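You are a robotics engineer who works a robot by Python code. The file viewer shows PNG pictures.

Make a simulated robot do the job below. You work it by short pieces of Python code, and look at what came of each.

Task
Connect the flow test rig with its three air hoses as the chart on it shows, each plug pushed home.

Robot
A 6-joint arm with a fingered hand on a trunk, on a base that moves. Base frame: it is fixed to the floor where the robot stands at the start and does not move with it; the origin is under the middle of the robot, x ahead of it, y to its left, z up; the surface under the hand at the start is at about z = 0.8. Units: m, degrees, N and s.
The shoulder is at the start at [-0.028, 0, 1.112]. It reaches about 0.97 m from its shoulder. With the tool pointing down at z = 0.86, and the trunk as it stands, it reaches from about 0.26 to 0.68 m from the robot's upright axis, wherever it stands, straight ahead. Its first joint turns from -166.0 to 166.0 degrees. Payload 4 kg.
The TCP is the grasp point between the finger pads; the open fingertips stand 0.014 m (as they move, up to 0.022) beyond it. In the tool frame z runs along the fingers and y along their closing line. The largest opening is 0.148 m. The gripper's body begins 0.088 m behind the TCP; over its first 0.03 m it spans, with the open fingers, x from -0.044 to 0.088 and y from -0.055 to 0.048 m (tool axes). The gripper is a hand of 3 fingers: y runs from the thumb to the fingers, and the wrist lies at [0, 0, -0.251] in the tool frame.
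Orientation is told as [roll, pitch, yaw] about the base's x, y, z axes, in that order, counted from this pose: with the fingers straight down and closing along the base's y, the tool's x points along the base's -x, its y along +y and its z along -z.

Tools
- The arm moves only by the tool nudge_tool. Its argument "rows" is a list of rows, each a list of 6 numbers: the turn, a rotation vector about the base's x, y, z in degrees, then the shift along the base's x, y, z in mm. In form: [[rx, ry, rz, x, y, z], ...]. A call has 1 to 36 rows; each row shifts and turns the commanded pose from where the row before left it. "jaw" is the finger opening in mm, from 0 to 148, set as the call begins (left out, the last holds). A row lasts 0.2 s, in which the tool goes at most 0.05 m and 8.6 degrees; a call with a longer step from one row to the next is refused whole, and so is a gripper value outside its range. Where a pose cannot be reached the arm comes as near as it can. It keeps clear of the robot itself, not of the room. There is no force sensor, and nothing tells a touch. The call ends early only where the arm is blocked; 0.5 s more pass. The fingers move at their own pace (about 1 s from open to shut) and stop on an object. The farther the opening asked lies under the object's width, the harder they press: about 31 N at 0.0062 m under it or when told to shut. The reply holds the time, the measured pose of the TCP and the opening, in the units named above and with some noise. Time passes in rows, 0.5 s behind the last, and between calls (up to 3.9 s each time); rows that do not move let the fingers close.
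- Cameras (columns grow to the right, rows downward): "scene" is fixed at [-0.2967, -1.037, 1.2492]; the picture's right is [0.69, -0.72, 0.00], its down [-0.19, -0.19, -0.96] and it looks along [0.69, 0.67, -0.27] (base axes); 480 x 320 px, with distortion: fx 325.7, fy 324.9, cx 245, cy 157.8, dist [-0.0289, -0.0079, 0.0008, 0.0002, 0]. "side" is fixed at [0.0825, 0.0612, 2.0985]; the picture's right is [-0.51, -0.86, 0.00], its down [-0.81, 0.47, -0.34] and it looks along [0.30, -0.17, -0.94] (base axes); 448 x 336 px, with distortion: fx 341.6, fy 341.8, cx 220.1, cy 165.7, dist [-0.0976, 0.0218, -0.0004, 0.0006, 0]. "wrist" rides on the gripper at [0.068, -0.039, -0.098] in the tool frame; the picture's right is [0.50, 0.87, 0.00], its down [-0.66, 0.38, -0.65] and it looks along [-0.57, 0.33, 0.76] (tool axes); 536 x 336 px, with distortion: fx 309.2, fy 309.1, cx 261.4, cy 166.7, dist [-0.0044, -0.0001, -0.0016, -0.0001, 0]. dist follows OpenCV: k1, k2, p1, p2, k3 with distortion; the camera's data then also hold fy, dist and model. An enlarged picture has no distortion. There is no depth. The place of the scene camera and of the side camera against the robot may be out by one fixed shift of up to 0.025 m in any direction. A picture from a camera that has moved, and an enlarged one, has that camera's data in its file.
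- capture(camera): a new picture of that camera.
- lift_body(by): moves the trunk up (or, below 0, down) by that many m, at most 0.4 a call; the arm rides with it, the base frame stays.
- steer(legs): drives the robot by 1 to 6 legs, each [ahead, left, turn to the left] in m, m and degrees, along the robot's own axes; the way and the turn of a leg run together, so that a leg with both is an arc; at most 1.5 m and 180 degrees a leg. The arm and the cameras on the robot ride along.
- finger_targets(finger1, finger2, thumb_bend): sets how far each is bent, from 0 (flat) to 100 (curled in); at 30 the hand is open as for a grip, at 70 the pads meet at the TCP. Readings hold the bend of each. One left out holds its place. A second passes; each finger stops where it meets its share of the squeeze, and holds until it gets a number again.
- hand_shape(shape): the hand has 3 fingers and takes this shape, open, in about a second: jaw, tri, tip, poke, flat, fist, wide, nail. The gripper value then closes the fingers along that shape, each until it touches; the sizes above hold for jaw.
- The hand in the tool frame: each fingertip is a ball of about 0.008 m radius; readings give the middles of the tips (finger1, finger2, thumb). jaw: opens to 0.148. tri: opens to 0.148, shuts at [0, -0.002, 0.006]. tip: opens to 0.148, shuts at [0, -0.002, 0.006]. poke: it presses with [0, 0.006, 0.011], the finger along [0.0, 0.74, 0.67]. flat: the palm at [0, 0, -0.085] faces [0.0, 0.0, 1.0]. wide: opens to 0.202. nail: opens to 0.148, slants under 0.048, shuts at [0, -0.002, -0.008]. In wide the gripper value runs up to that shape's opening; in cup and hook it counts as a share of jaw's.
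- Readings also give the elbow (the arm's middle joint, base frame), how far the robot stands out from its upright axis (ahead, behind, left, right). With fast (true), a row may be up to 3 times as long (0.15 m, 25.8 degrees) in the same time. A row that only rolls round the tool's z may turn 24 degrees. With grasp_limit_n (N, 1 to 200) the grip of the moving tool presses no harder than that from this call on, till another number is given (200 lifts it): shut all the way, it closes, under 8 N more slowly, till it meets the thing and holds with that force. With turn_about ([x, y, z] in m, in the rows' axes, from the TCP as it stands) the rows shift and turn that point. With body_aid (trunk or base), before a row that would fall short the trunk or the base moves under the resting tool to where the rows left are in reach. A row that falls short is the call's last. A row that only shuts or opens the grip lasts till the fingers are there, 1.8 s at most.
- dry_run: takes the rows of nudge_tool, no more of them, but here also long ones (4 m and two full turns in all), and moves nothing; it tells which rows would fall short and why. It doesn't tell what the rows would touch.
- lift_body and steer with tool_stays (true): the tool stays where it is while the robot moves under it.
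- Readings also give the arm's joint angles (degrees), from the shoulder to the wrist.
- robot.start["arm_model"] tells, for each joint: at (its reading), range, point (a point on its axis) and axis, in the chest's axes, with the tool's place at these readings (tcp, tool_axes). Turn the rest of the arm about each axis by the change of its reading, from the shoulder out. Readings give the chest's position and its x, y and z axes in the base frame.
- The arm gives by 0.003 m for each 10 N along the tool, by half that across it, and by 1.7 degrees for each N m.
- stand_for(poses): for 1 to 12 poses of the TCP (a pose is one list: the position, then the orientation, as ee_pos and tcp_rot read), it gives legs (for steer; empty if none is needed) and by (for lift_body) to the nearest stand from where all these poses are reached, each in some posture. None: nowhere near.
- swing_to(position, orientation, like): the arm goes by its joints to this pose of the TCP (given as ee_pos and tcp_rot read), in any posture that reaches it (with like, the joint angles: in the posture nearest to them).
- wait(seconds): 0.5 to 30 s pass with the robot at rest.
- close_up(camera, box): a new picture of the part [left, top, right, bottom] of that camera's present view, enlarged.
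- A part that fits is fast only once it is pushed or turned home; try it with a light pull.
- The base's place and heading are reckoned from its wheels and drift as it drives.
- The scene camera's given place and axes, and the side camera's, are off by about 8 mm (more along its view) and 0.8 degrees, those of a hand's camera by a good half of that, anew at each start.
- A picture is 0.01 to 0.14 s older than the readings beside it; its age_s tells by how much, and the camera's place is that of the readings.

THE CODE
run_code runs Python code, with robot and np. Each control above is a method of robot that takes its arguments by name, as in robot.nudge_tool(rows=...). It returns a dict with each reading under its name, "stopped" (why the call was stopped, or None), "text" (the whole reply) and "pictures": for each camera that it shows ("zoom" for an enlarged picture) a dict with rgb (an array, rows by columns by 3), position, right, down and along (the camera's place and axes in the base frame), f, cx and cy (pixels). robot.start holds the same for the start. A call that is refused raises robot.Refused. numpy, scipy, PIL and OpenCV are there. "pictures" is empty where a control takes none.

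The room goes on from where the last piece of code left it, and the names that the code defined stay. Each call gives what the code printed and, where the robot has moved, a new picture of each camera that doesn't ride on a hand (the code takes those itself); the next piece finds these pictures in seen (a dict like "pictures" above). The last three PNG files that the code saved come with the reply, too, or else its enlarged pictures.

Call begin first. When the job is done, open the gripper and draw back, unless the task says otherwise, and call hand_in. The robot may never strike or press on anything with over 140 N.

Request:
begin()

```text
The code runs in /workdir/runs/start0.
time: 0.0
ee_pos: [0.1432, -0.397, 1.0887]
tcp_rot: [0.0, 0.0, 0.0]
gripper_width: 0.148
shape: jaw
bend: [30.0, 30.0, 30.0]
fingertips: [[0.0708, 0.0409, 0.0067], [-0.0708, 0.0414, 0.005], [-0.0002, -0.0822, 0.0058]]
joint angles: [71.1, 8.5, 0.0, 107.2, 8.9, 61.9, -165.1]
elbow: [0.055, -0.0811, 1.4673]
trunk travel left (down, up): [-0.263, 0.054]
robot x, y, heading: [0.0018, -0.0035, -0.3]
stands out: [0.26, 0.286, 0.359, 0.489]
chest position: [-0.0578, 0.0003, 1.1164]
chest axes: [[0.9895, 0.0, -0.1443], [0.0, 1.0, 0.0], [0.1443, 0.0, 0.9895]]
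at 0 s; pictures: scene, side
```

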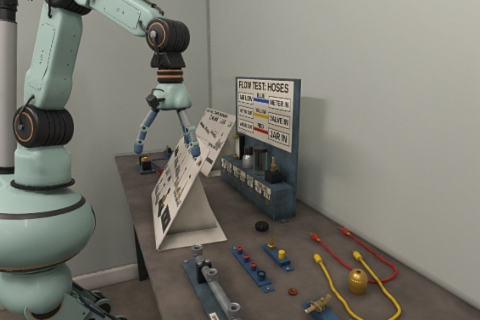

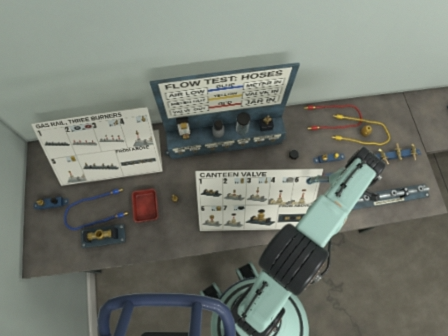

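```python
print({k:v for k,v in robot.start.items() if k not in('pictures',)})
r=robot.close_up(camera="side", box=[140,55,310,170])
r2=robot.close_up(camera="scene", box=[210,70,320,230])
r3=robot.capture(camera="wrist")
from PIL import Image
Image.fromarray(r['pictures']['zoom']['rgb']).save('a.png')
Image.fromarray(r2['pictures']['zoom']['rgb']).save('b.png')
Image.fromarray(r3['pictures']['wrist']['rgb']).save('c.png')
print({k:v for k,v in r['pictures']['zoom'].items() if k!='rgb'})
print({k:v for k,v in r3['pictures']['wrist'].items() if k!='rgb'})
```

```text
{'stopped': None, 'text': 'time: 0.0\nee_pos: [0.1432, -0.397, 1.0887]\ntcp_rot: [0.0, 0.0, 0.0]\ngripper_width: 0.148\nshape: jaw\nbend: [30.0, 30.0, 30.0]\nfingertips: [[0.0708, 0.0409, 0.0067], [-0.0708, 0.0414, 0.005], [-0.0002, -0.0822, 0.0058]]\njoint angles: [71.1, 8.5, 0.0, 107.2, 8.9, 61.9, -165.1]\nelbow: [0.055, -0.0811, 1.4673]\ntrunk travel left (down, up): [-0.263, 0.054]\nrobot x, y, heading: [0.0018, -0.0035, -0.3]\nstands out: [0.26, 0.286, 0.359, 0.489]\nchest position: [-0.0578, 0.0003, 1.1164]\nchest axes: [[0.9895, 0.0, -0.1443], [0.0, 1.0, 0.0], [0.1443, 0.0, 0.9895]]', 'time': 0.0, 'ee_pos': [0.1432, -0.397, 1.0887], 'tcp_rot': [0.0, 0.0, 0.0], 'gripper_width': 0.148, 'shape': 'jaw', 'bend': [30.0, 30.0, 30.0], 'fingertips': [[0.0708, 0.0409, 0.0067], [-0.0708, 0.0414, 0.005], [-0.0002, -0.0822, 0.0058]], 'joint angles': [71.1, 8.5, 0.0, 107.2, 8.9, 61.9, -165.1], 'elbow': [0.055, -0.0811, 1.4673], 'trunk travel left (down, up)': [-0.263, 0.054], 'robot x, y, heading': [0.0018, -0.0035, -0.3], 'stands out': [0.26, 0.286, 0.359, 0.489], 'chest position': [-0.0578, 0.0003, 1.1164], 'chest axes': [[0.9895, 0.0, -0.1443], [0.0, 1.0, 0.0], [0.1443, 0.0, 0.9895]], 'arm_model': {'at': [71.05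, 8.5, 0.0, 107.19, 8.92, 61.89, -165.1], 'range': [[-164.0, 164.0], [-84.0, 118.0], [0.0, 0.0], [2.0, 147.0], [-164.0, 164.0], [-115.0, 115.0], [-172.0, 172.0]], 'point': [[0.03, 0.0, -0.1675], [0.03, 0.0, 0.0], [0.0354, -0.0157, 0.1111], [0.0602, -0.0879, 0.3647], [0.0979, -0.1978, 0.351], [0.1666, -0.3981, 0.2491], [0.1768, -0.3981, 0.1798]], 'axis': [[0.0, 0.0, -1.0], [0.9458, 0.3247, 0.0], [0.0, 0.0, 0.0], [0.9458, 0.3247, 0.0], [0.2926, -0.8523, -0.4335], [0.9562, 0.2572, 0.1396], [0.1445, 0.0001, -0.9895]], 'slides': [False, False, False, False, False, False, False], 'tcp': [0.2029, -0.398, 0.001], 'tool_axes': [[-0.9895, 0.0, -0.1445], [0.0, 1.0, 0.0001], [0.1445, 0.0001, -0.9895]]}}
{'position': array([0.0825, 0.0612, 2.0985]), 'right': array([-0.5057, -0.8627,  0.    ]), 'down': array([-0.8098,  0.4746, -0.345 ]), 'along': array([ 0.2976, -0.1745, -0.9386]), 'f': 885.9, 'cx': 211.0, 'cy': 306.5, 'age_s': 0.116}
{'position': array([ 0.0751, -0.4375,  1.1861]), 'right': array([-5.003e-01,  8.658e-01,  8.000e-04]), 'down': array([0.6548, 0.3778, 0.6545]), 'along': array([ 0.5665,  0.328 , -0.756 ]), 'f': 309.2, 'cx': 261.4, 'cy': 166.7, 'fy': 309.1, 'dist': array([-0.0044, -0.0001, -0.0016, -0.0001,  0.    ]), 'model': 'radial', 'age_s': 0.098}
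at 0 s; pictures: a.png, b.png, c.png
```

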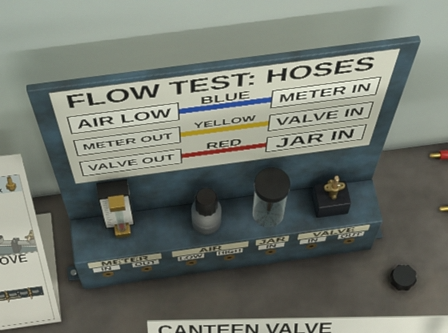

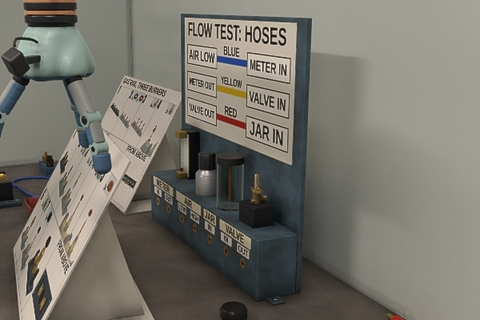

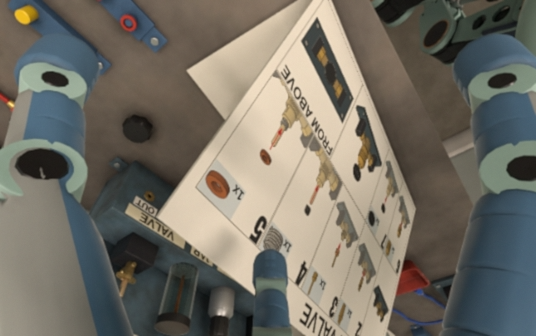

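```python
import cv2
P={}
def zoom(cam,box,name):
    r=robot.close_up(camera=cam, box=box)
    p=r['pictures']['zoom']; P[name]=p
    Image.fromarray(p['rgb']).save(name+'.png')
    print(name,p['rgb'].shape,{k:(np.round(v,4).tolist() if hasattr(v,'shape') else v) for k,v in p.items() if k!='rgb'})
    return p
zoom("side",[295,85,435,190],'z1')
zoom("side",[25,160,165,265],'z2')
zoom("scene",[290,215,440,320],'z3')
```

```text
z1 (333, 448, 3) {'position': [0.0825, 0.0612, 2.0985], 'right': [-0.5057, -0.8627, 0.0], 'down': [-0.8098, 0.4746, -0.345], 'along': [0.2976, -0.1745, -0.9386], 'f': 1027.5, 'cx': -226.3, 'cy': 254.7, 'age_s': 0.116}
z2 (333, 448, 3) {'position': [0.0825, 0.0612, 2.0985], 'right': [-0.5057, -0.8627, 0.0], 'down': [-0.8098, 0.4746, -0.345], 'along': [0.2976, -0.1745, -0.9386], 'f': 1033.0, 'cx': 614.9, 'cy': 18.7, 'age_s': 0.116}
z3 (320, 480, 3) {'position': [-0.2967, -1.037, 1.2492], 'right': [0.6927, -0.7212, 0.0], 'down': [-0.1949, -0.1872, -0.9628], 'along': [0.6944, 0.6669, -0.2703], 'f': 961.8, 'cx': -120.5, 'cy': -169.6, 'age_s': 0.098}
at 0 s; pictures: z1.png, z2.png, z3.png
```

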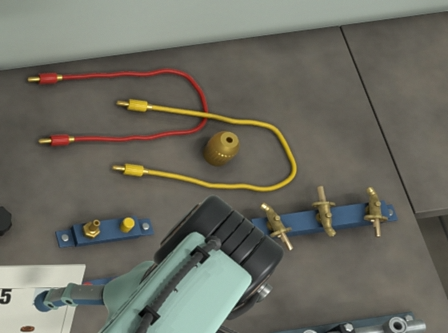

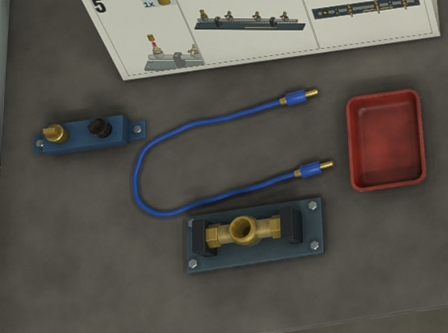

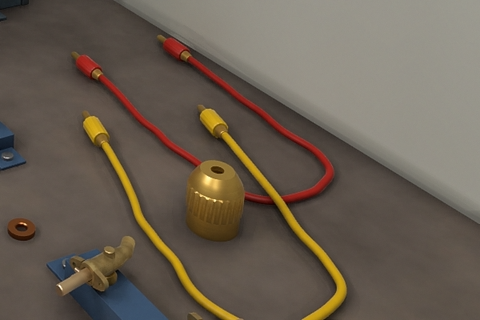

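```python
def ray(p,u,v):
    f=p['f']; fy=p.get('fy',f)
    x=(u-p['cx'])/f; y=(v-p['cy'])/fy
    if 'dist' in p:
        K=np.array([[f,0,p['cx']],[0,fy,p['cy']],[0,0,1]])
        x,y=cv2.undistortPoints(np.array([[[u,v]]],float),K,np.array(p['dist'],float))[0,0]
    d=np.array(p['along'])+x*np.array(p['right'])+y*np.array(p['down'])
    return np.array(p['position']),d/np.linalg.norm(d)
def onz(p,u,v,z=0.8):
    o,d=ray(p,u,v); return o+d*(z-o[2])/d[2]
def tri(obs):
    A=np.zeros((3,3));b=np.zeros(3);rs=[]
    for p,u,v in obs:
        o,d=ray(p,u,v);M=np.eye(3)-np.outer(d,d);A+=M;b+=M@o;rs.append((o,M))
    x=np.linalg.solve(A,b)
    return x,[round(float(np.linalg.norm(M@(x-o))),4) for o,M in rs]
def proj(p,X):
    d=np.array(X)-np.array(p['position']);z=d@p['along'];x=d@p['right']/z;y=d@p['down']/z
    if 'dist' in p:
        k1,k2,p1,p2,k3=p['dist'];r2=x*x+y*y;s=1+k1*r2+k2*r2*r2+k3*r2**3
        x,y=x*s+2*p1*x*y+p2*(r2+2*x*x),y*s+p1*(r2+2*y*y)+2*p2*x*y
    return np.array([p['cx']+p['f']*x,p['cy']+p.get('fy',p['f'])*y])
np.set_printoptions(precision=4,suppress=True)
P['a']=r['pictures']['zoom'];P['b']=r2['pictures']['zoom'];P['c']=r3['pictures']['wrist']
S=robot.start['pictures']['side'];SC=robot.start['pictures']['scene']
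for n,a,b in [('red far',(48,78),(176,48)),('red near',(60,141),(88,66)),('yel far',(138,105),(212,121)),('yel near',(133,170),(95,129)),('cap top',(228,139),(217,170))]:
    print(n,tri([(P['z1'],*a),(P['z3'],*b)]))
for n,a,b in [('valve out',(349,241),(242,264)),('valve in',(310,246),(225,251)),('jar in',(270,251),(210,241)),('air high',(229,257),(195,230)),('air low',(188,263),(180,221)),('meter out',(146,268),(168,211)),('meter in',(105,274),(158,202)),('chart tr',(421,36),(311,17)),('chart tl',(27,84),(181,13)),('knob',(404,274),(233,307))]:
    print(n,tri([(P['a'],*a),(P['b'],*b)]))
print('blue',onz(P['z2'],296,98,.807),onz(P['z2'],310,169,.807),onz(P['z2'],135,185,.803))
for n,uv in dict(tfl=(22,277),tfr=(446,211),tbl=(28,142),tbr=(405,92),signbl=(199,231),signbr=(310,228)).items(): print(n,onz(S,*uv))
zoom("side",[185,160,335,245],'z4')
zoom("scene",[140,120,250,260],'z5')
zoom("side",[160,105,295,175],'z6')
```

```text
red far (array([ 0.5278, -0.6583,  0.7884]), [0.0059, 0.0059])
red near (array([ 0.4367, -0.6145,  0.7881]), [0.0054, 0.0054])
yel far (array([ 0.4266, -0.7431,  0.7902]), [0.0053, 0.0053])
yel near (array([ 0.3485, -0.6762,  0.7885]), [0.005, 0.005])
cap top (array([ 0.3131, -0.7968,  0.8252]), [0.0046, 0.0046])
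valve out (array([ 0.4637, -0.4118,  0.8274]), [0.008, 0.008])
valve in (array([ 0.4871, -0.3544,  0.8271]), [0.0085, 0.0085])
jar in (array([ 0.5122, -0.2967,  0.823 ]), [0.0092, 0.0092])
air high (array([ 0.5359, -0.2362,  0.8222]), [0.0095, 0.0095])
air low (array([ 0.5584, -0.1751,  0.8201]), [0.0114, 0.0114])
meter out (array([ 0.5837, -0.1143,  0.8206]), [0.0117, 0.0117])
meter in (array([ 0.6082, -0.0553,  0.8205]), [0.0104, 0.0104])
chart tr (array([ 0.524 , -0.4825,  1.2213]), [0.0076, 0.0076])
chart tl (array([ 0.6942, -0.0475,  1.2182]), [0.0147, 0.0147])
knob (array([ 0.3803, -0.4657,  0.7999]), [0.0081, 0.0081])
blue [0.6065 0.2328 0.807 ] [0.5123 0.2561 0.807 ] [0.6066 0.4556 0.803 ]
tfl [0.4864 0.6885 0.8   ]
tfr [-0.1329 -0.8657  0.8   ]
tbl [1.0049 0.4771 0.8   ]
tbr [ 0.3767 -1.087   0.8   ]
signbl [0.3069 0.0225 0.8   ]
signbr [ 0.1008 -0.3487  0.8   ]
z4 (333, 448, 3) {'position': [0.0825, 0.0612, 2.0985], 'right': [-0.5057, -0.8627, 0.0], 'down': [-0.8098, 0.4746, -0.345], 'along': [0.2976, -0.1745, -0.9386], 'f': 1006.6, 'cx': 104.0, 'cy': 56.1, 'age_s': 0.116}
z5 (320, 480, 3) {'position': [-0.2967, -1.037, 1.2492], 'right': [0.6927, -0.7212, 0.0], 'down': [-0.1949, -0.1872, -0.9628], 'along': [0.6944, 0.6669, -0.2703], 'f': 738.6, 'cx': 354.0, 'cy': 86.3, 'age_s': 0.098}
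z6 (333, 448, 3) {'position': [0.0825, 0.0612, 2.0985], 'right': [-0.5057, -0.8627, 0.0], 'down': [-0.8098, 0.4746, -0.345], 'along': [0.2976, -0.1745, -0.9386], 'f': 1126.6, 'cx': 199.3, 'cy': 251.5, 'age_s': 0.116}
at 0 s; pictures: z4.png, z5.png, z6.png
```

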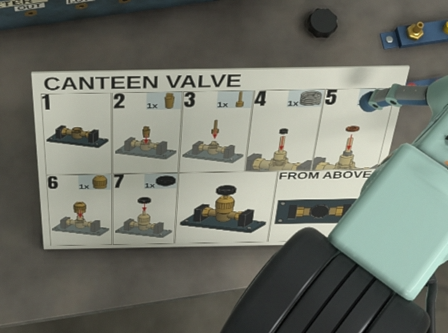

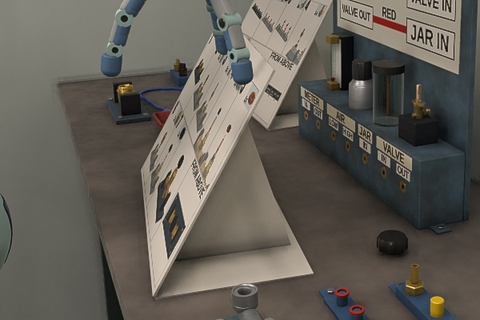

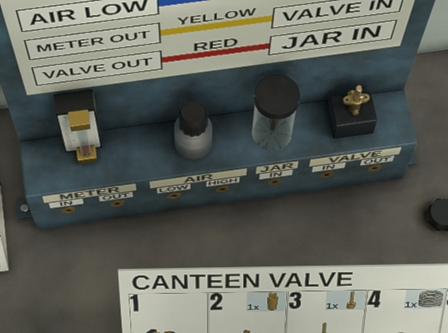

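```python
from scipy.spatial.transform import Rotation as Rot
print('sign TR',tri([(P['z4'],409,66),(P['z5'],272,70),(P['c'],159,216)]))
print('sign TL',tri([(P['z4'],32,71),(P['z5'],212,37)]))
print('sign BL',tri([(P['z4'],43,249),(P['z5'],141,170)]))
print('sign BR',tri([(P['z5'],153,296),(P['c'],327,-3)]))
print('sign back R',tri([(P['z5'],313,273),(P['c'],187,70)]))
R0=np.diag([-1.,1,-1])
def rpy2R(r): return Rot.from_euler('xyz',r,degrees=True).as_matrix()@R0
def R2rpy(R): return Rot.from_matrix(R@R0).as_euler('xyz',degrees=True)
ST={}
def upd(r):
    ST['r']=r; ST['p']=np.array(r['ee_pos']); ST['R']=rpy2R(r['tcp_rot'])
    return r
def sync():
    ST['cp']=ST['p'].copy(); ST['cR']=ST['R'].copy()
def brief(r=None):
    r=r or ST['r']
    print('t',r['time'],'p',r['ee_pos'],'rot',r['tcp_rot'],'w',r['gripper_width'],'J',r['joint angles'],'stop',r['stopped'])
def mkrows(p0,Ra,p1,Rb,step=0.03,astep=6):
    rv=Rot.from_matrix(Rb@Ra.T).as_rotvec(degrees=True); d=np.array(p1)-p0
    n=max(1,int(np.ceil(max(np.linalg.norm(d)/step,np.linalg.norm(rv)/astep)-1e-9)))
    return [list(map(float,np.r_[rv/n,d*1000/n]))]*n
def path(wps,step=0.03,astep=6,dry=False,quiet=False,**kw):
    p,R=ST['cp'],ST['cR']; rows=[]
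    for w in wps:
        p1=np.array(w[0],float) if w[0] is not None else p; R1=w[1] if w[1] is not None else R
        rows+=mkrows(p,R,p1,R1,(9 if dry else step),(170 if dry else astep)); p,R=p1,R1
    if dry:
        r=robot.dry_run(rows=rows); print(r['text']); return r
    for i in range(0,len(rows),36):
        r=upd(robot.nudge_tool(rows=rows[i:i+36],**kw))
        if r['stopped']:
            print('STOPPED',r['text']); sync(); return r
    ST['cp'],ST['cR']=p,R
    if not quiet: brief()
    return r
def go(p=None,R=None,**kw): return path([(p,R)],**kw)
def jaw(mm,n=1,**kw):
    r=upd(robot.nudge_tool(rows=[[0]*6]*n,jaw=mm,**kw)); return r
def cap(name,cam='wrist',save=True):
    r=robot.capture(camera=cam); p=r['pictures'][cam]; 
    if 'ee_pos' in r: upd(r)
    p['tp']=ST['p'].copy();p['tR']=ST['R'].copy();P[name]=p
    if save: Image.fromarray(p['rgb']).save(name+'.png')
    return p
upd(robot.start);sync()
r=go(ST['cp']+[0,0,0.08])
print(r['text'])
for sh in ['jaw','tri','tip','nail']:
    r=robot.hand_shape(shape=sh)
    for w in [48,30,22,14,8,0]:
        r=jaw(w,2); print(sh,w,r['gripper_width'],r['bend'],r['fingertips'])
```

```text
sign TR (array([ 0.2312, -0.4154,  1.0512]), [0.0038, 0.0143, 0.0109])
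sign TL (array([ 0.4298, -0.047 ,  1.0056]), [0.0275, 0.0275])
sign BL (array([0.3013, 0.0241, 0.7774]), [0.0095, 0.0095])
sign BR (array([ 0.1086, -0.3196,  0.7655]), [0.0055, 0.0055])
sign back R (array([ 0.27  , -0.4329,  0.7794]), [0.0092, 0.0092])
t 1.1 p [0.1429, -0.3974, 1.1692] rot [0.0, 0.0, 0.0] w 0.148 J [72.7, 5.1, 0.0, 97.8, 8.2, 74.7, -164.7] stop None
time: 1.1
ee_pos: [0.1429, -0.3974, 1.1692]
tcp_rot: [0.0, 0.0, 0.0]
gripper_width: 0.148
shape: jaw
bend: [30.0, 30.0, 30.0]
fingertips: [[0.0708, 0.0409, 0.0067], [-0.0708, 0.0414, 0.005], [-0.0002, -0.0822, 0.0058]]
joint angles: [72.7, 5.1, 0.0, 97.8, 8.2, 74.7, -164.7]
elbow: [0.047, -0.0654, 1.4755]
joints allow a turn about the tool's z of: [330.0, 0.0]
trunk travel left (down, up): [-0.263, 0.054]
robot x, y, heading: [0.0018, -0.0035, -0.3]
stands out: [0.26, 0.286, 0.359, 0.489]
chest position: [-0.0578, 0.0003, 1.1164]
chest axes: [[0.9895, 0.0, -0.1443], [0.0, 1.0, 0.0], [0.1443, 0.0, 0.9895]]
jaw 48 0.0477 [58.0, 58.0, 57.0] [[0.0262, 0.015, 0.006], [-0.0266, 0.0146, 0.0053], [-0.0003, -0.0321, 0.0058]]
jaw 30 0.0305 [63.0, 63.0, 62.0] [[0.0187, 0.0107, 0.005], [-0.0186, 0.0115, 0.0059], [-0.0005, -0.0229, 0.0061]]
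jaw 22 0.0209 [64.0, 64.0, 64.0] [[0.0156, 0.0086, 0.0063], [-0.0162, 0.0096, 0.0062], [0.0005, -0.0188, 0.0065]]
jaw 14 0.013 [70.0, 70.0, 66.0] [[0.0087, 0.0047, 0.0041], [-0.0078, 0.0053, 0.0043], [0.0006, -0.0113, 0.0039]]
jaw 8 0.009 [71.0, 71.0, 68.0] [[0.0055, 0.0029, 0.0033], [-0.0056, 0.0025, 0.0023], [-0.0001, -0.0087, 0.004]]
jaw 0 0.0001 [71.0, 71.0, 71.0] [[0.0052, 0.0039, 0.0046], [-0.0046, 0.0027, 0.005], [-0.0002, -0.0048, 0.0055]]
tri 48 0.0464 [57.0, 57.0, 57.0] [[0.0268, 0.0164, 0.0056], [-0.0284, 0.0167, 0.0054], [-0.0003, -0.0316, 0.0056]]
tri 30 0.0279 [66.0, 66.0, 62.0] [[0.0145, 0.008, 0.0035], [-0.0139, 0.0072, 0.0038], [0.0001, -0.0195, 0.0034]]
tri 22 0.0208 [64.0, 64.0, 65.0] [[0.0159, 0.0086, 0.0063], [-0.0164, 0.0088, 0.006], [0.0, -0.0187, 0.0057]]
tri 14 0.0132 [70.0, 70.0, 67.0] [[0.0094, 0.0048, 0.0035], [-0.0086, 0.0056, 0.0035], [0.0003, -0.0121, 0.0036]]
tri 8 0.0093 [71.0, 71.0, 68.0] [[0.0072, 0.004, 0.0037], [-0.006, 0.0042, 0.0039], [-0.0003, -0.0092, 0.0041]]
tri 0 0.0 [71.0, 71.0, 70.0] [[0.0051, 0.0044, 0.0051], [-0.0047, 0.0033, 0.0045], [-0.0005, -0.005, 0.0044]]
tip 48 0.0478 [58.0, 58.0, 57.0] [[0.0266, 0.0156, 0.0059], [-0.0272, 0.0163, 0.0047], [-0.0002, -0.0313, 0.006]]
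tip 30 0.03 [62.0, 62.0, 62.0] [[0.02, 0.0109, 0.0058], [-0.019, 0.0113, 0.0052], [0.0002, -0.0229, 0.0063]]
tip 22 0.0212 [65.0, 65.0, 64.0] [[0.0155, 0.0084, 0.0056], [-0.0167, 0.0088, 0.0059], [-0.0008, -0.019, 0.0058]]
tip 14 0.0125 [69.0, 69.0, 67.0] [[0.01, 0.0044, 0.0042], [-0.0088, 0.005, 0.003], [-0.0002, -0.0122, 0.0044]]
tip 8 0.0096 [71.0, 71.0, 68.0] [[0.0063, 0.0039, 0.0026], [-0.0063, 0.0028, 0.0025], [0.0003, -0.0083, 0.004]]
tip 0 0.0 [71.0, 71.0, 70.0] [[0.005, 0.0033, 0.0049], [-0.0049, 0.0035, 0.0052], [0.0001, -0.0054, 0.0052]]
nail 48 0.048 [61.0, 61.0, 50.0] [[0.0284, 0.0151, -0.0079], [-0.0265, 0.0155, -0.0074], [-0.0004, -0.0314, -0.007]]
nail 30 0.029 [67.0, 68.0, 55.0] [[0.02, 0.0114, -0.0081], [-0.0184, 0.0113, -0.0077], [0.0006, -0.0229, -0.0085]]
nail 22 0.0207 [70.0, 71.0, 57.0] [[0.0166, 0.009, -0.0088], [-0.0152, 0.0087, -0.0091], [0.0008, -0.0192, -0.0089]]
nail 14 0.0127 [72.0, 72.0, 60.0] [[0.0115, 0.0073, -0.0088], [-0.0113, 0.0066, -0.0087], [0.0003, -0.0142, -0.0078]]
nail 8 0.0082 [74.0, 73.0, 61.0] [[0.0093, 0.005, -0.0093], [-0.0105, 0.0046, -0.0087], [-0.0004, -0.0114, -0.0096]]
nail 0 0.0 [75.0, 75.0, 83.0] [[0.0053, 0.0033, -0.0084], [-0.0049, 0.0039, -0.008], [0.0003, -0.0057, -0.0075]]
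at 38 s; pictures: scene, side
```

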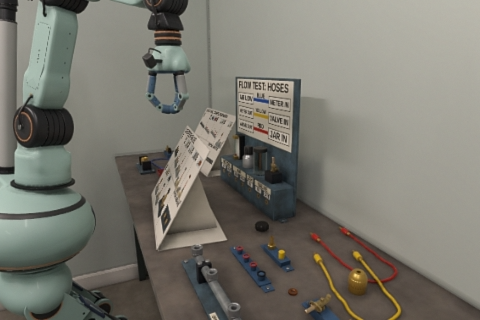

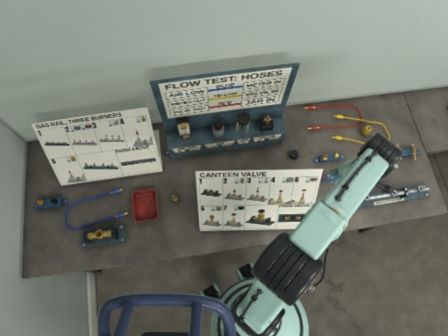

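```python
jaw(24,2)
zoom("scene",[120,30,220,120],'h1')
cap('h2')
robot.hand_shape(shape='tip'); jaw(24,2)
zoom("scene",[120,30,220,120],'h3')
cap('h4')
im=np.vstack([np.hstack([P['h1']['rgb'],P['h3']['rgb']])])
Image.fromarray(im).save('h13.png')
Image.fromarray(P['h2']['rgb']).save('h2.png');Image.fromarray(P['h4']['rgb']).save('h4.png')
```

```text
h1 (320, 480, 3) {'position': [-0.2967, -1.037, 1.2492], 'right': [0.6927, -0.7212, 0.0], 'down': [-0.1949, -0.1872, -0.9628], 'along': [0.6944, 0.6669, -0.2703], 'f': 1137.8, 'cx': 504.2, 'cy': 452.4, 'age_s': 0.115}
h3 (320, 480, 3) {'position': [-0.2967, -1.037, 1.2492], 'right': [0.6927, -0.7212, 0.0], 'down': [-0.1949, -0.1872, -0.9628], 'along': [0.6944, 0.6669, -0.2703], 'f': 1137.8, 'cx': 504.2, 'cy': 452.4, 'age_s': 0.115}
at 43 s; pictures: scene, side, h13.png, h2.png, h4.png
```

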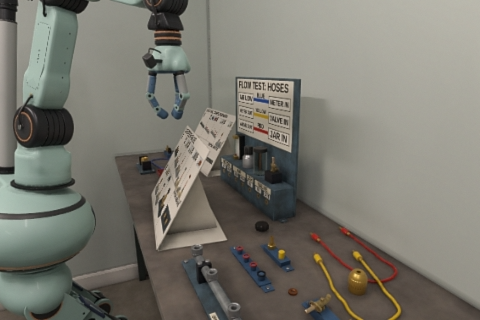

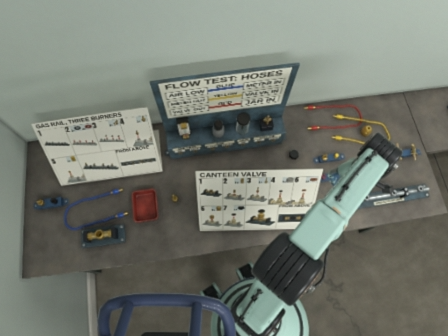

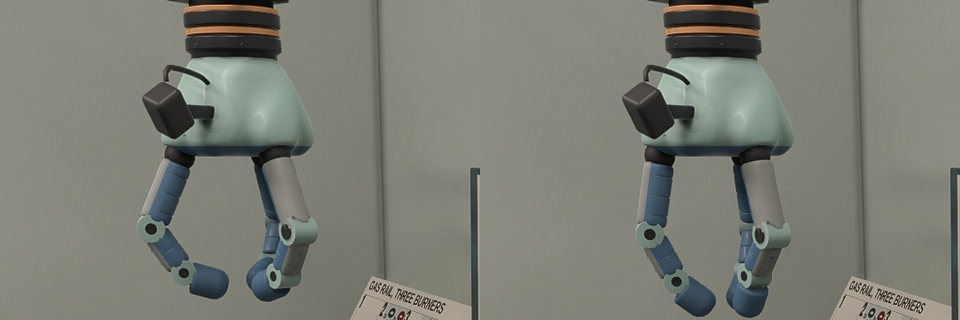

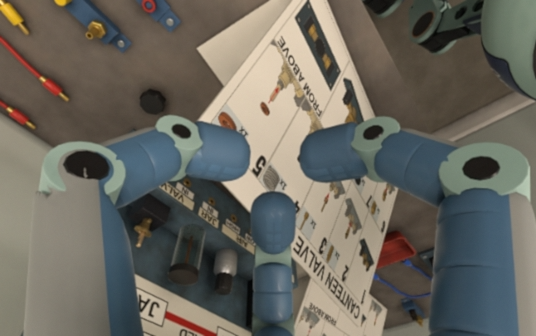

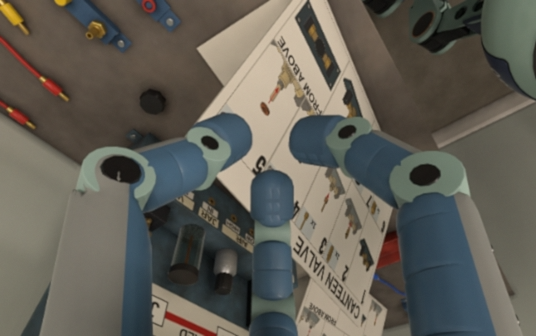

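```python
robot.hand_shape(shape='jaw')
def ft(a=None,b=None,t=None,pr=True):
    kw={}
    if a is not None: kw['finger1']=a
    if b is not None: kw['finger2']=b
    if t is not None: kw['thumb_bend']=t
    r=upd(robot.finger_targets(**kw))
    if pr: print((a,b,t),r['gripper_width'],r['bend'],r['fingertips'],r['stopped'])
    return r
for t in [0,15,45,60,70,80,90,100]:
    r=ft(30,30,t)
print(r['text'])
for a in [50,56,60,64,68,72]:
    ft(a,a,None)
ft(62,62)
zoom("scene",[120,30,220,120],'h1')
cap('h2')
```

```text
(30, 30, 0) 0.1548 [30.0, 30.0, 1.0] [[0.0698, 0.0411, 0.0063], [-0.0707, 0.0409, 0.0062], [-0.0004, -0.1121, -0.0142]] None
(30, 30, 15) 0.1418 [30.0, 30.0, 17.0] [[0.0698, 0.0411, 0.0063], [-0.0707, 0.0409, 0.0062], [0.0001, -0.0992, -0.0029]] None
(30, 30, 45) 0.1188 [30.0, 30.0, 32.0] [[0.0698, 0.0411, 0.0063], [-0.0707, 0.0409, 0.0062], [-0.0003, -0.0724, 0.0064]] None
(30, 30, 60) 0.0819 [30.0, 30.0, 60.0] [[0.0698, 0.0411, 0.0063], [-0.0707, 0.0409, 0.0062], [-0.0002, -0.0257, 0.0055]] None
(30, 30, 70) 0.0707 [30.0, 30.0, 70.0] [[0.0698, 0.0411, 0.0063], [-0.0707, 0.0409, 0.0062], [0.0001, -0.0078, 0.0065]] None
(30, 30, 80) 0.0633 [30.0, 30.0, 80.0] [[0.0698, 0.0411, 0.0063], [-0.0707, 0.0409, 0.0062], [0.0001, 0.0085, -0.0062]] None
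(30, 30, 90) 0.0636 [30.0, 30.0, 92.0] [[0.0698, 0.0411, 0.0063], [-0.0707, 0.0409, 0.0062], [0.0002, 0.0206, -0.0235]] None
(30, 30, 100) 0.0708 [30.0, 30.0, 100.0] [[0.0698, 0.0411, 0.0063], [-0.0707, 0.0409, 0.0062], [-0.0001, 0.0278, -0.0413]] None
time: 52.9
ee_pos: [0.1425, -0.3976, 1.169]
tcp_rot: [0.0, 0.0, 0.0]
gripper_width: 0.0708
shape: fingers
bend: [30.0, 30.0, 100.0]
fingertips: [[0.0698, 0.0411, 0.0063], [-0.0707, 0.0409, 0.0062], [-0.0001, 0.0278, -0.0413]]
joint angles: [72.7, 5.2, 0.0, 97.7, 8.2, 74.7, -164.7]
elbow: [0.047, -0.0654, 1.4755]
trunk travel left (down, up): [-0.263, 0.054]
robot x, y, heading: [0.0018, -0.0035, -0.3]
stands out: [0.26, 0.286, 0.359, 0.458]
chest position: [-0.0578, 0.0003, 1.1164]
chest axes: [[0.9895, 0.0, -0.1443], [0.0, 1.0, 0.0], [0.1443, 0.0, 0.9895]]
(50, 50, None) 0.0473 [49.0, 49.0, 100.0] [[0.0401, 0.0232, 0.0071], [-0.0411, 0.0227, 0.0069], [-0.0001, 0.0278, -0.0413]] None
(56, 56, None) 0.0396 [56.0, 56.0, 100.0] [[0.0292, 0.0168, 0.0059], [-0.0303, 0.0171, 0.0062], [0.0005, 0.028, -0.0384]] None
(60, 60, None) 0.0373 [60.0, 60.0, 100.0] [[0.0228, 0.013, 0.0055], [-0.0227, 0.0128, 0.0062], [0.0, 0.0283, -0.039]] None
(64, 64, None) 0.0364 [64.0, 64.0, 99.0] [[0.0173, 0.0101, 0.0061], [-0.0157, 0.0089, 0.0053], [0.0, 0.0283, -0.039]] None
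(68, 68, None) 0.036 [68.0, 68.0, 100.0] [[0.0097, 0.0062, 0.0061], [-0.0098, 0.0061, 0.0055], [0.0, 0.0283, -0.039]] None
(72, 72, None) 0.0365 [71.0, 71.0, 100.0] [[0.0076, 0.0025, 0.0052], [-0.0062, 0.0021, 0.0048], [0.0, 0.0283, -0.039]] None
(62, 62, None) 0.0368 [62.0, 62.0, 100.0] [[0.0182, 0.0107, 0.0065], [-0.0184, 0.0111, 0.0061], [0.0, 0.0283, -0.039]] None
h1 (320, 480, 3) {'position': [-0.2967, -1.037, 1.2492], 'right': [0.6927, -0.7212, 0.0], 'down': [-0.1949, -0.1872, -0.9628], 'along': [0.6944, 0.6669, -0.2703], 'f': 1137.8, 'cx': 504.2, 'cy': 452.4, 'age_s': 0.108}
at 60 s; pictures: scene, side, h1.png, h2.png
```

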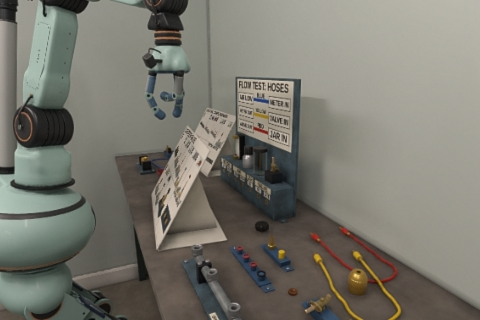

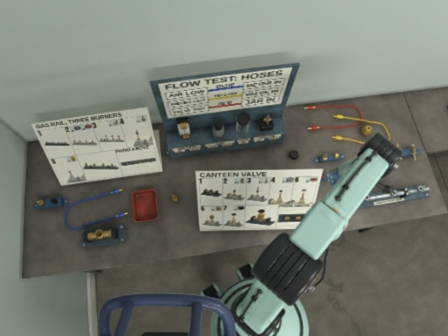

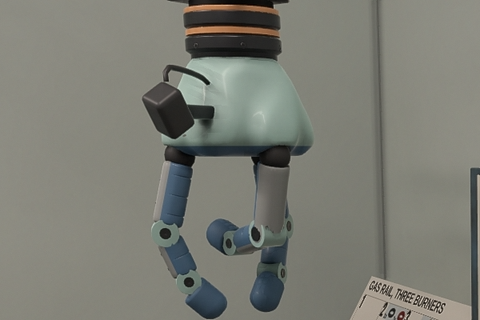

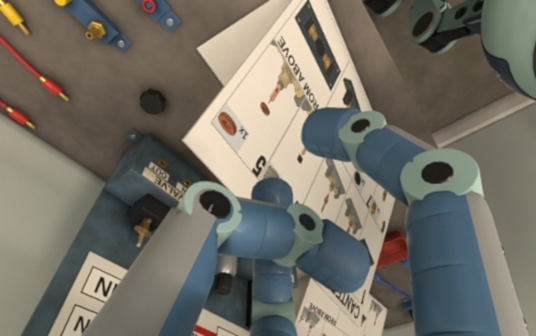

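```python
ft(30,30,None); 
upd(robot.hand_shape(shape='jaw'))
A0=-22.0
def TF(a=None):
    a=np.radians(A0 if a is None else a); return np.array([[np.cos(a),-np.sin(a),0],[np.sin(a),np.cos(a),0],[0,0,1]])
def W(u,v,z): return TF()@np.array([u,v,z],float)
def T(p): return TF().T@np.array(p,float)
def RT(psi=0,tilt=0,roll=0):
    # psi: heading of tool +y in table frame (0 = into rig, 90 = left); tilt: fingers lean forward; roll about heading
    return Rot.from_euler('z',A0+psi-90,degrees=True).as_matrix()@Rot.from_euler('y',roll,degrees=True).as_matrix()@Rot.from_euler('x',tilt,degrees=True).as_matrix()@R0
print(T(ST['cp']))
wps=[(W(0.42,-0.2,1.17),RT(60,0))]
path(wps,dry=True)
path(wps)
cap('s1')
go(W(0.42,0.0,1.17),RT(60,0)); cap('s2')
go(W(0.42,0.2,1.17),RT(60,0)); cap('s3')
```

```text
(30, 30, None) 0.0677 [32.0, 31.0, 100.0] [[0.0681, 0.0387, 0.0071], [-0.0694, 0.0402, 0.0079], [-0.0001, 0.0272, -0.0377]] None
[ 0.2815 -0.3144  1.1687]
every row is in reach
fingertips at the last pose, as now bent (base frame): [[0.303, -0.264, 1.163], [0.389, -0.374, 1.163], [0.252, -0.393, 1.162]]
t 64.6 p [0.313, -0.3448, 1.1665] rot [-0.2, -0.2, -52.1] w 0.1473 J [49.3, 10.3, 0.0, 87.8, 6.2, 76.4, -88.2] stop None
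t 66.4 p [0.3875, -0.1579, 1.1691] rot [-0.2, -0.1, -52.2] w 0.1473 J [23.4, 2.2, 0.0, 95.2, 3.3, 75.0, -61.9] stop None
t 68.3 p [0.4664, 0.0279, 1.1672] rot [-0.2, -0.1, -52.2] w 0.1473 J [-3.7, 9.3, 0.0, 85.2, -0.6, 77.3, -34.0] stop None
at 68 s; pictures: scene, side, s1.png, s2.png, s3.png
```

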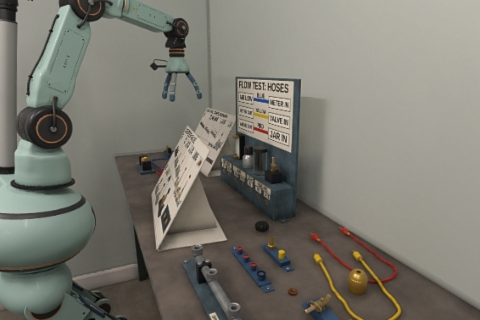

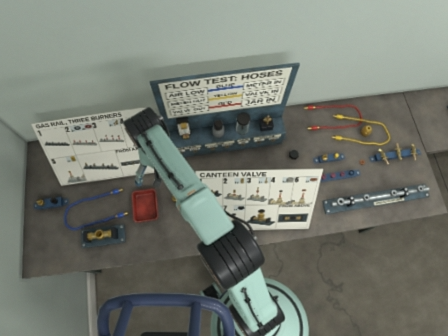

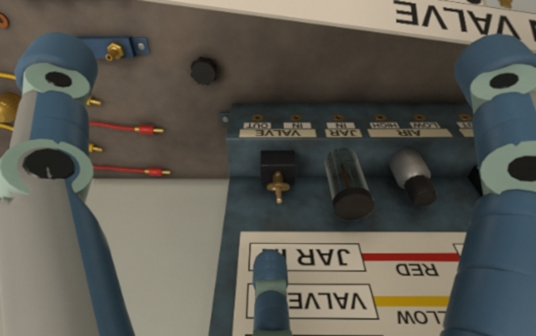

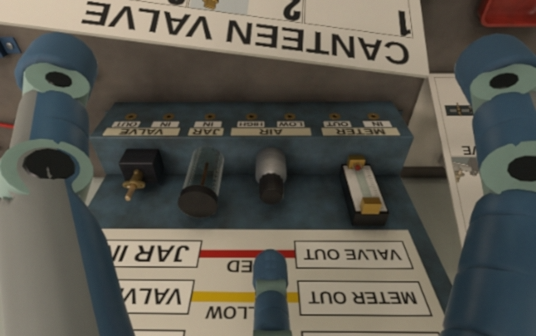

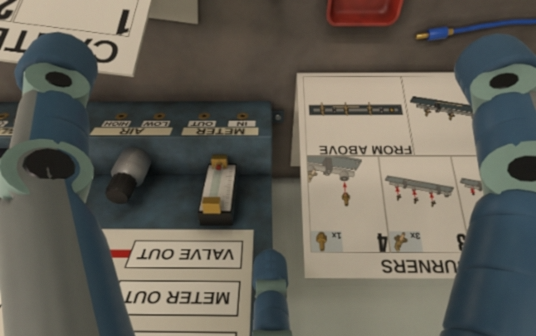

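```python
def tt(n,*obs):
    x,e=tri([(P[a],u,v) for a,u,v in obs]); print(n,T(x),e); return x
tt('p7',('s1',258,117),('s2',132,117))
tt('p6',('s1',297,117),('s2',170,116))
tt('p5',('s1',339,117),('s2',211,117))
tt('p4',('s1',379,117),('s2',251,117))
tt('p3',('s1',420,117),('s2',291,116),('s3',160,116))
tt('p2',('s2',334,116),('s3',204,116))
tt('p1',('s2',374,116),('s3',243,116))
tt('sign TL',('s2',429,78),('s3',133,76))
tt('chart BL',('s2',408,230),('s3',253,230))
tt('rig bottom L',('s2',393,101),('s3',271,101))
tt('rig face top L',('s2',412,137),('s3',272,137))
tt('gas sign BR',('s2',428,74),('s3',297,73))
for n,o in dict(gasTR=('s3',305,278)).items():
    print(n,tri([(P['s3'],305,278),(S,147,107)]))
def wz(name,box,save=True):
    r=robot.close_up(camera='wrist',box=[int(round(b)) for b in box]); p=r['pictures']['zoom']
    if 'ee_pos' in r: upd(r)
    p['tp']=ST['p'].copy();p['tR']=ST['R'].copy();P[name]=p
    if save: Image.fromarray(p['rgb']).save(name+'.png')
    return p
wz('s3z',[140,80,290,174]); print({k:v for k,v in P['s3z'].items() if k!='rgb'})
wz('s3y',[390,0,490,63])
zoom("side",[290,90,440,225],'z7')
```

```text
p7 [ 0.6009 -0.2096  0.8444] [0.0005, 0.0005]
p6 [ 0.599  -0.1484  0.8461] [0.0013, 0.0013]
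p5 [ 0.5984 -0.0832  0.8488] [0.0006, 0.0006]
p4 [ 0.5991 -0.0204  0.8477] [0.0006, 0.0006]
p3 [0.5968 0.042  0.8505] [0.0013, 0.0016, 0.0003]
p2 [0.5976 0.1099 0.8481] [0.0009, 0.0009]
p1 [0.5954 0.1711 0.852 ] [0.0009, 0.0009]
sign TL [0.4337 0.1129 1.0651] [0.0004, 0.0004]
chart BL [0.6684 0.1888 1.0145] [0.0003, 0.0003]
rig bottom L [0.595  0.2153 0.8056] [0.001, 0.001]
rig face top L [0.6017 0.2149 0.8992] [0.0008, 0.0008]
gas sign BR [0.5451 0.2544 0.8102] [0.0004, 0.0004]
gasTR (array([ 0.7155, -0.0201,  1.0811]), [0.0004, 0.0004])
{'position': array([0.3936, 0.0583, 1.2655]), 'right': array([ 0.3777,  0.9259, -0.0028]), 'down': array([ 0.7015, -0.2843,  0.6534]), 'along': array([ 0.6043, -0.2488, -0.7569]), 'f': 1091.1, 'cx': 431.7, 'cy': 305.6, 'age_s': 0.126, 'tp': array([0.4664, 0.0279, 1.1672]), 'tR': array([[-0.6129,  0.7902, -0.0017],
       [ 0.7902,  0.6129, -0.0035],
       [-0.0017, -0.0035, -1.    ]])}
z7 (333, 448, 3) {'position': [0.0825, 0.0612, 2.0985], 'right': [-0.5057, -0.8627, 0.0], 'down': [-0.8098, 0.4746, -0.345], 'along': [0.2976, -0.1745, -0.9386], 'f': 807.4, 'cx': -130.4, 'cy': 186.5, 'age_s': 0.11}
at 68 s; pictures: s3z.png, s3y.png, z7.png
```

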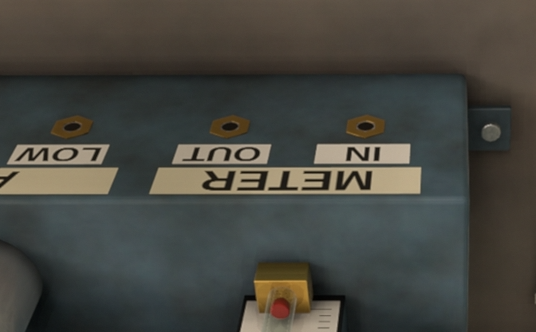

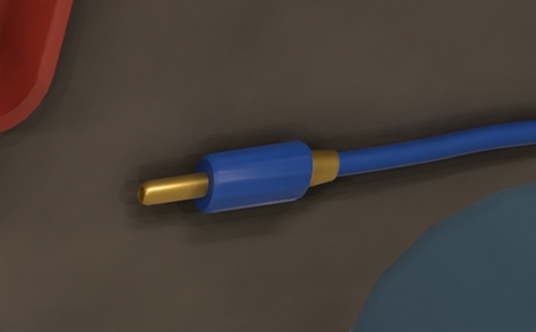

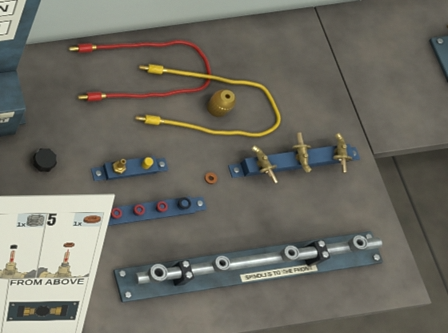

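```python
p=P['s3y']
pts={n:T(onz(p,*uv,0.8075)) for n,uv in dict(tip=(139,193),sf=(203,185),sb=(311,169),fe=(339,163),e1=(250,149),e2=(258,207),t1=(170,177),t2=(172,202)).items()}
print(pts)
for a,b in [('tip','sf'),('sf','sb'),('sb','fe'),('e1','e2'),('t1','t2')]: print(a,b,np.linalg.norm(pts[a]-pts[b]))
def plen(p,uv,z=0.79):
    X=np.array([onz(p,*q,z) for q in uv]); return np.linalg.norm(np.diff(X,axis=0),axis=1).sum(), np.array([T(x)[:2] for x in X])
print('red',plen(P['z1'],[(62,77),(140,74),(170,71),(192,80),(204,100),(205,122),(190,131),(140,139),(76,141)]))
print('yel',plen(P['z1'],[(152,107),(205,115),(265,124),(282,137),(295,168),(288,182),(270,189),(215,186),(180,176),(146,171)]))
print('blue',plen(P['z2'],[(281,101),(240,113),(190,125),(150,147),(137,175),(137,200),(152,212),(175,211),(230,194),(297,174)]))
zoom("scene",[100,0,230,110],'w1'); zoom("side",[110,90,250,230],'w2')
zoom("scene",[0,120,200,320],'w3')
```

```text
{'tip': array([0.4925, 0.4211, 0.8075]), 'sf': array([0.4905, 0.4378, 0.8075]), 'sb': array([0.4863, 0.4655, 0.8075]), 'fe': array([0.4848, 0.4724, 0.8075]), 'e1': array([0.4812, 0.4471, 0.8075]), 'e2': array([0.4963, 0.4549, 0.8075]), 't1': array([0.4883, 0.4281, 0.8075]), 't2': array([0.4949, 0.4309, 0.8075])}
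tip sf 0.016822149717579563
sf sb 0.027979819565458714
sb fe 0.007093778187824256
e1 e2 0.017037551279327198
t1 t2 0.0071488503044203735
red (np.float64(0.4540462936616013), array([[ 0.7399, -0.4357],
       [ 0.7282, -0.5488],
       [ 0.7267, -0.5933],
       [ 0.7077, -0.6206],
       [ 0.6735, -0.6284],
       [ 0.6391, -0.6196],
       [ 0.6284, -0.5944],
       [ 0.6264, -0.5208],
       [ 0.6366, -0.4304]]))
yel (np.float64(0.46446464856953745), array([[ 0.6734, -0.5514],
       [ 0.6499, -0.6228],
       [ 0.6236, -0.7032],
       [ 0.6002, -0.7206],
       [ 0.551 , -0.7235],
       [ 0.5317, -0.707 ],
       [ 0.5251, -0.6789],
       [ 0.5407, -0.6046],
       [ 0.5625, -0.5607],
       [ 0.5769, -0.5158]]))
blue (np.float64(0.45689315550457993), array([[0.4794, 0.4674],
       [0.4709, 0.5209],
       [0.4642, 0.5856],
       [0.4423, 0.6368],
       [0.4078, 0.653 ],
       [0.3754, 0.6526],
       [0.3573, 0.6337],
       [0.3543, 0.6049],
       [0.3659, 0.5358],
       [0.3793, 0.4505]]))
w1 (320, 480, 3) {'position': [-0.2967, -1.037, 1.2492], 'right': [0.6927, -0.7212, 0.0], 'down': [-0.1949, -0.1872, -0.9628], 'along': [0.6944, 0.6669, -0.2703], 'f': 924.2, 'cx': 470.2, 'cy': 456.0, 'age_s': 0.125}
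w2 (333, 448, 3) {'position': [0.0825, 0.0612, 2.0985], 'right': [-0.5057, -0.8627, 0.0], 'down': [-0.8098, 0.4746, -0.345], 'along': [0.2976, -0.1745, -0.9386], 'f': 800.4, 'cx': 319.6, 'cy': 179.9, 'age_s': 0.11}
w3 (320, 480, 3) {'position': [-0.2967, -1.037, 1.2492], 'right': [0.6927, -0.7212, 0.0], 'down': [-0.1949, -0.1872, -0.9628], 'along': [0.6944, 0.6669, -0.2703], 'f': 505.1, 'cx': 395.6, 'cy': 60.2, 'age_s': 0.125}
at 68 s; pictures: w1.png, w2.png, w3.png
```

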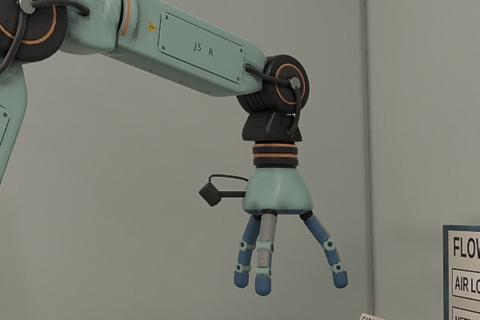

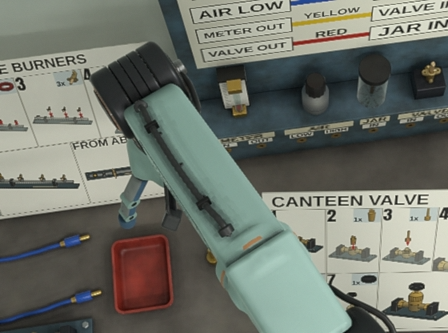

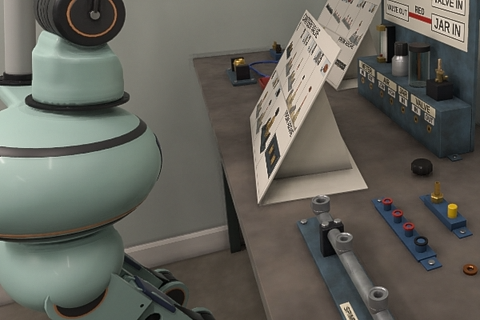

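```python
def steer(legs,**kw):
    r=upd(robot.steer(legs=legs,**kw)); sync(); brief(); b=r['robot x, y, heading']; print('base',T([b[0],b[1],0])[:2],b[2]-A0,'stands',r['stands out'],'tcp',T(ST['p'])); return r
go(W(0.40,0.15,1.2),RT(60,0))
r=steer([[0,0,-21.7],[0,-0.33,0]])
print(r['text'])
```

```text
t 69.3 p [0.4268, -0.0125, 1.1974] rot [0.1, 0.2, -52.1] w 0.1473 J [1.8, 2.6, 0.0, 89.3, 0.4, 79.9, -39.7] stop None
t 74.0 p [0.2761, -0.4689, 1.199] rot [-0.1, 0.0, -73.3] w 0.1473 J [1.6, 2.6, 0.0, 89.2, 0.3, 80.0, -39.5] stop None
base [ 0.0088 -0.3265] 0.8000000000000007 stands [0.514, 0.286, 0.36, 0.26] tcp [ 0.4316 -0.3313  1.199 ]
time: 74.0
ee_pos: [0.2761, -0.4689, 1.199]
tcp_rot: [-0.1, 0.0, -73.3]
gripper_width: 0.1473
shape: jaw
bend: [30.0, 30.0, 30.0]
fingertips: [[0.0713, 0.0415, 0.0058], [-0.0698, 0.041, 0.0065], [-0.0008, -0.0835, 0.0057]]
joint angles: [1.6, 2.6, 0.0, 89.2, 0.3, 80.0, -39.5]
elbow: [-0.0439, -0.3328, 1.4733]
trunk travel left (down, up): [-0.263, 0.054]
robot x, y, heading: [-0.1141, -0.306, -21.2]
stands out: [0.514, 0.286, 0.36, 0.26]
chest position: [-0.1708, -0.2826, 1.1168]
chest axes: [[0.9228, -0.3573, -0.1443], [0.361, 0.9326, -0.0005], [0.1347, -0.0516, 0.9895]]
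at 74 s; pictures: scene, side
```

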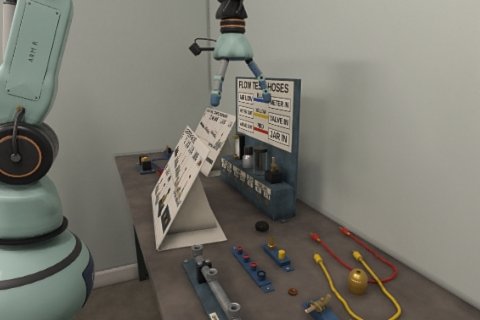

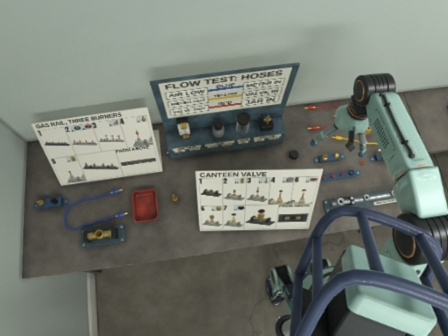

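```python
CP=np.array([0.068,-0.039,-0.098]); CA=np.array([-0.5665,0.328,0.756]); CR=np.array([0.5,0.866,0])
def viewpose(target,psi,pitch=0,dist=0.33):
    R=RT(psi,0); R=Rot.from_rotvec(R@CR*np.radians(pitch)).as_matrix()@R
    return np.array(target)-R@CA*dist-R@CP,R
tg=W(0.49,-0.56,0.8)
V=[(60,0),(120,0),(100,25),(60,30),(0,0),(-30,25),(-60,0),(-120,0),(-150,20),(-180,0)]
for psi,pi in V:
    p,R=viewpose(tg,psi,pi,0.36); print(psi,pi,T(p),T(R@CA),T(p-0.251*R[:,2]))
path([(W(0.42,-0.52,1.15),RT(60,0))]+[viewpose(tg,psi,pi,0.36) for psi,pi in V],dry=True)
```

```text
60 0 [ 0.3327 -0.5605  0.9742] [ 0.6546  0.0008 -0.756 ] [ 0.3327 -0.5605  1.2252]
120 0 [ 0.4118 -0.6965  0.9742] [ 0.3266  0.5673 -0.756 ] [ 0.4118 -0.6965  1.2252]
100 25 [ 0.4375 -0.6047  1.0243] [ 0.2092  0.1766 -0.9618] [ 0.5188 -0.5365  1.2518]
60 30 [ 0.4409 -0.5605  1.0295] [ 0.1889  0.0008 -0.982 ] [ 0.5664 -0.5605  1.2468]
0 0 [ 0.4109 -0.4241  0.9742] [ 0.328  -0.5665 -0.756 ] [ 0.4109 -0.4241  1.2252]
-30 25 [ 0.4895 -0.4911  1.0243] [ 0.0008 -0.2738 -0.9618] [ 0.4895 -0.5971  1.2518]
-60 0 [ 0.5682 -0.4235  0.9742] [-0.3266 -0.5673 -0.756 ] [ 0.5682 -0.4235  1.2252]
-120 0 [ 0.6473 -0.5595  0.9742] [-0.6546 -0.0008 -0.756 ] [ 0.6473 -0.5595  1.2252]
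-150 20 [ 0.5667 -0.6037  1.0174] [-0.3092  0.1776 -0.9343] [ 0.4923 -0.5607  1.2533]
-180 0 [ 0.5691 -0.6959  0.9742] [-0.328   0.5665 -0.756 ] [ 0.5691 -0.6959  1.2252]
every row is in reach
fingertips at the last pose, as now bent (base frame): [[0.203, -0.91, 0.968], [0.256, -0.779, 0.968], [0.344, -0.89, 0.968]]
at 74 s; pictures: scene, side
```

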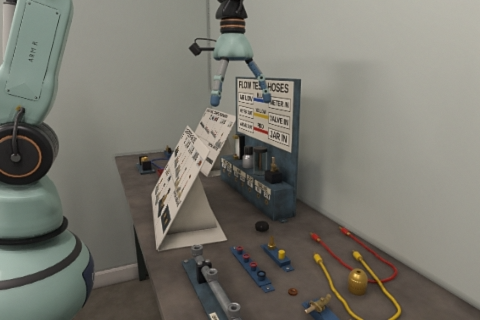

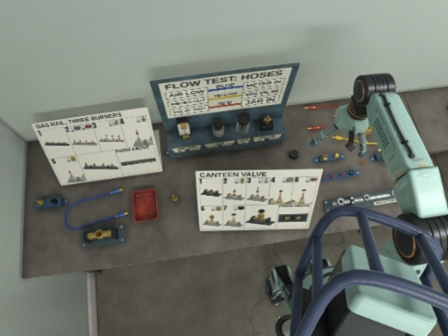

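```python
tg=W(0.47,-0.59,0.8)
go(W(0.42,-0.55,1.17),RT(60,0))
for i,(psi,pi) in enumerate(V):
    p,R=viewpose(tg,psi,pi,0.34)
    r=go(p,R,quiet=True)
    if r['stopped']: break
    upd(robot.wait(seconds=0.7))
    cap('k%d'%i,save=False); print(i,(ST['p']-p)*1000,Rot.from_matrix(ST['R']@R.T).as_rotvec(degrees=True),ST['r']['joint angles'],ST['r']['chest position'])
def mosaic(names,cols,out):
    ims=[P[n]['rgb'] for n in names]; h=max(i.shape[0] for i in ims);w=max(i.shape[1] for i in ims)
    M=np.zeros((h*((len(ims)+cols-1)//cols),w*cols,3),np.uint8)
    for k,i in enumerate(ims): M[k//cols*h:k//cols*h+i.shape[0],k%cols*w:k%cols*w+i.shape[1]]=i
    Image.fromarray(M).save(out+'.png')
mosaic(['k0','k1','k2','k3'],2,'m1');mosaic(['k4','k5','k6','k7'],2,'m2');mosaic(['k8','k9'],2,'m3')
```

```text
t 76.1 p [0.1834, -0.6676, 1.17] rot [-0.2, 0.2, -52.1] w 0.1473 J [30.5, 10.6, 0.0, 84.3, 4.2, 78.2, -90.2] stop None
0 [ 1.9056  0.2573 -1.04  ] [ 0.0347  0.2807 -0.0997] [39.1, 16.2, 0.0, 115.7, 7.6, 42.0, -103.5] [-0.1715, -0.2843, 1.1167]
1 [ 0.4459 -1.2398 -0.04  ] [0.043  0.4101 0.0997] [44.7, 33.9, 0.0, 84.7, 6.6, 55.8, -167.2] [-0.1715, -0.2843, 1.1167]
2 [ 2.0379  0.0863 -1.6698] [-0.0854 -0.0486  0.1262] [25.9, 31.0, 0.0, 83.3, -20.1, 70.4, -116.4] [-0.1714, -0.2842, 1.1167]
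3 [ 0.9684 -0.3202 -0.5199] [ 0.2198 -0.0702  0.0022] [26.5, 40.1, 0.0, 67.1, -9.0, 92.7, -84.5] [-0.1715, -0.2842, 1.1167]
4 [ 1.5011 -4.3993  2.26  ] [0. 0. 0.] [20.3, 15.6, 0.0, 113.9, 4.4, 42.8, -22.5] [-0.1715, -0.2842, 1.1167]
5 [ 2.0323  0.3815 -1.1698] [-0.0938 -0.2281 -0.2838] [33.9, 31.8, 0.0, 82.8, 26.6, 74.6, -14.0] [-0.1715, -0.2843, 1.1167]
6 [ 1.437 -3.053 -0.34 ] [-0.0573 -0.311  -0.0003] [15.2, 32.9, 0.0, 82.8, 2.8, 56.1, 44.3] [-0.1714, -0.2843, 1.1167]
7 [ 2.3774 -1.9502  0.06  ] [-0.0615  0.0789 -0.1   ] [23.8, 54.0, 0.0, 42.4, 3.3, 76.0, 96.5] [-0.1715, -0.2843, 1.1167]
8 [ 3.0265 -2.5056 -0.259 ] [-0.2816  0.0779 -0.0674] [29.9, 28.3, 0.0, 88.4, 5.6, 36.1, 118.0] [-0.1715, -0.2842, 1.1167]
9 [ 1.2818 -0.9936 -0.84  ] [-0.333   0.2431 -0.2003] [36.1, 53.5, 0.0, 45.2, 4.6, 74.5, 144.1] [-0.1715, -0.2843, 1.1167]
at 103 s; pictures: scene, side, m1.png, m2.png, m3.png
```

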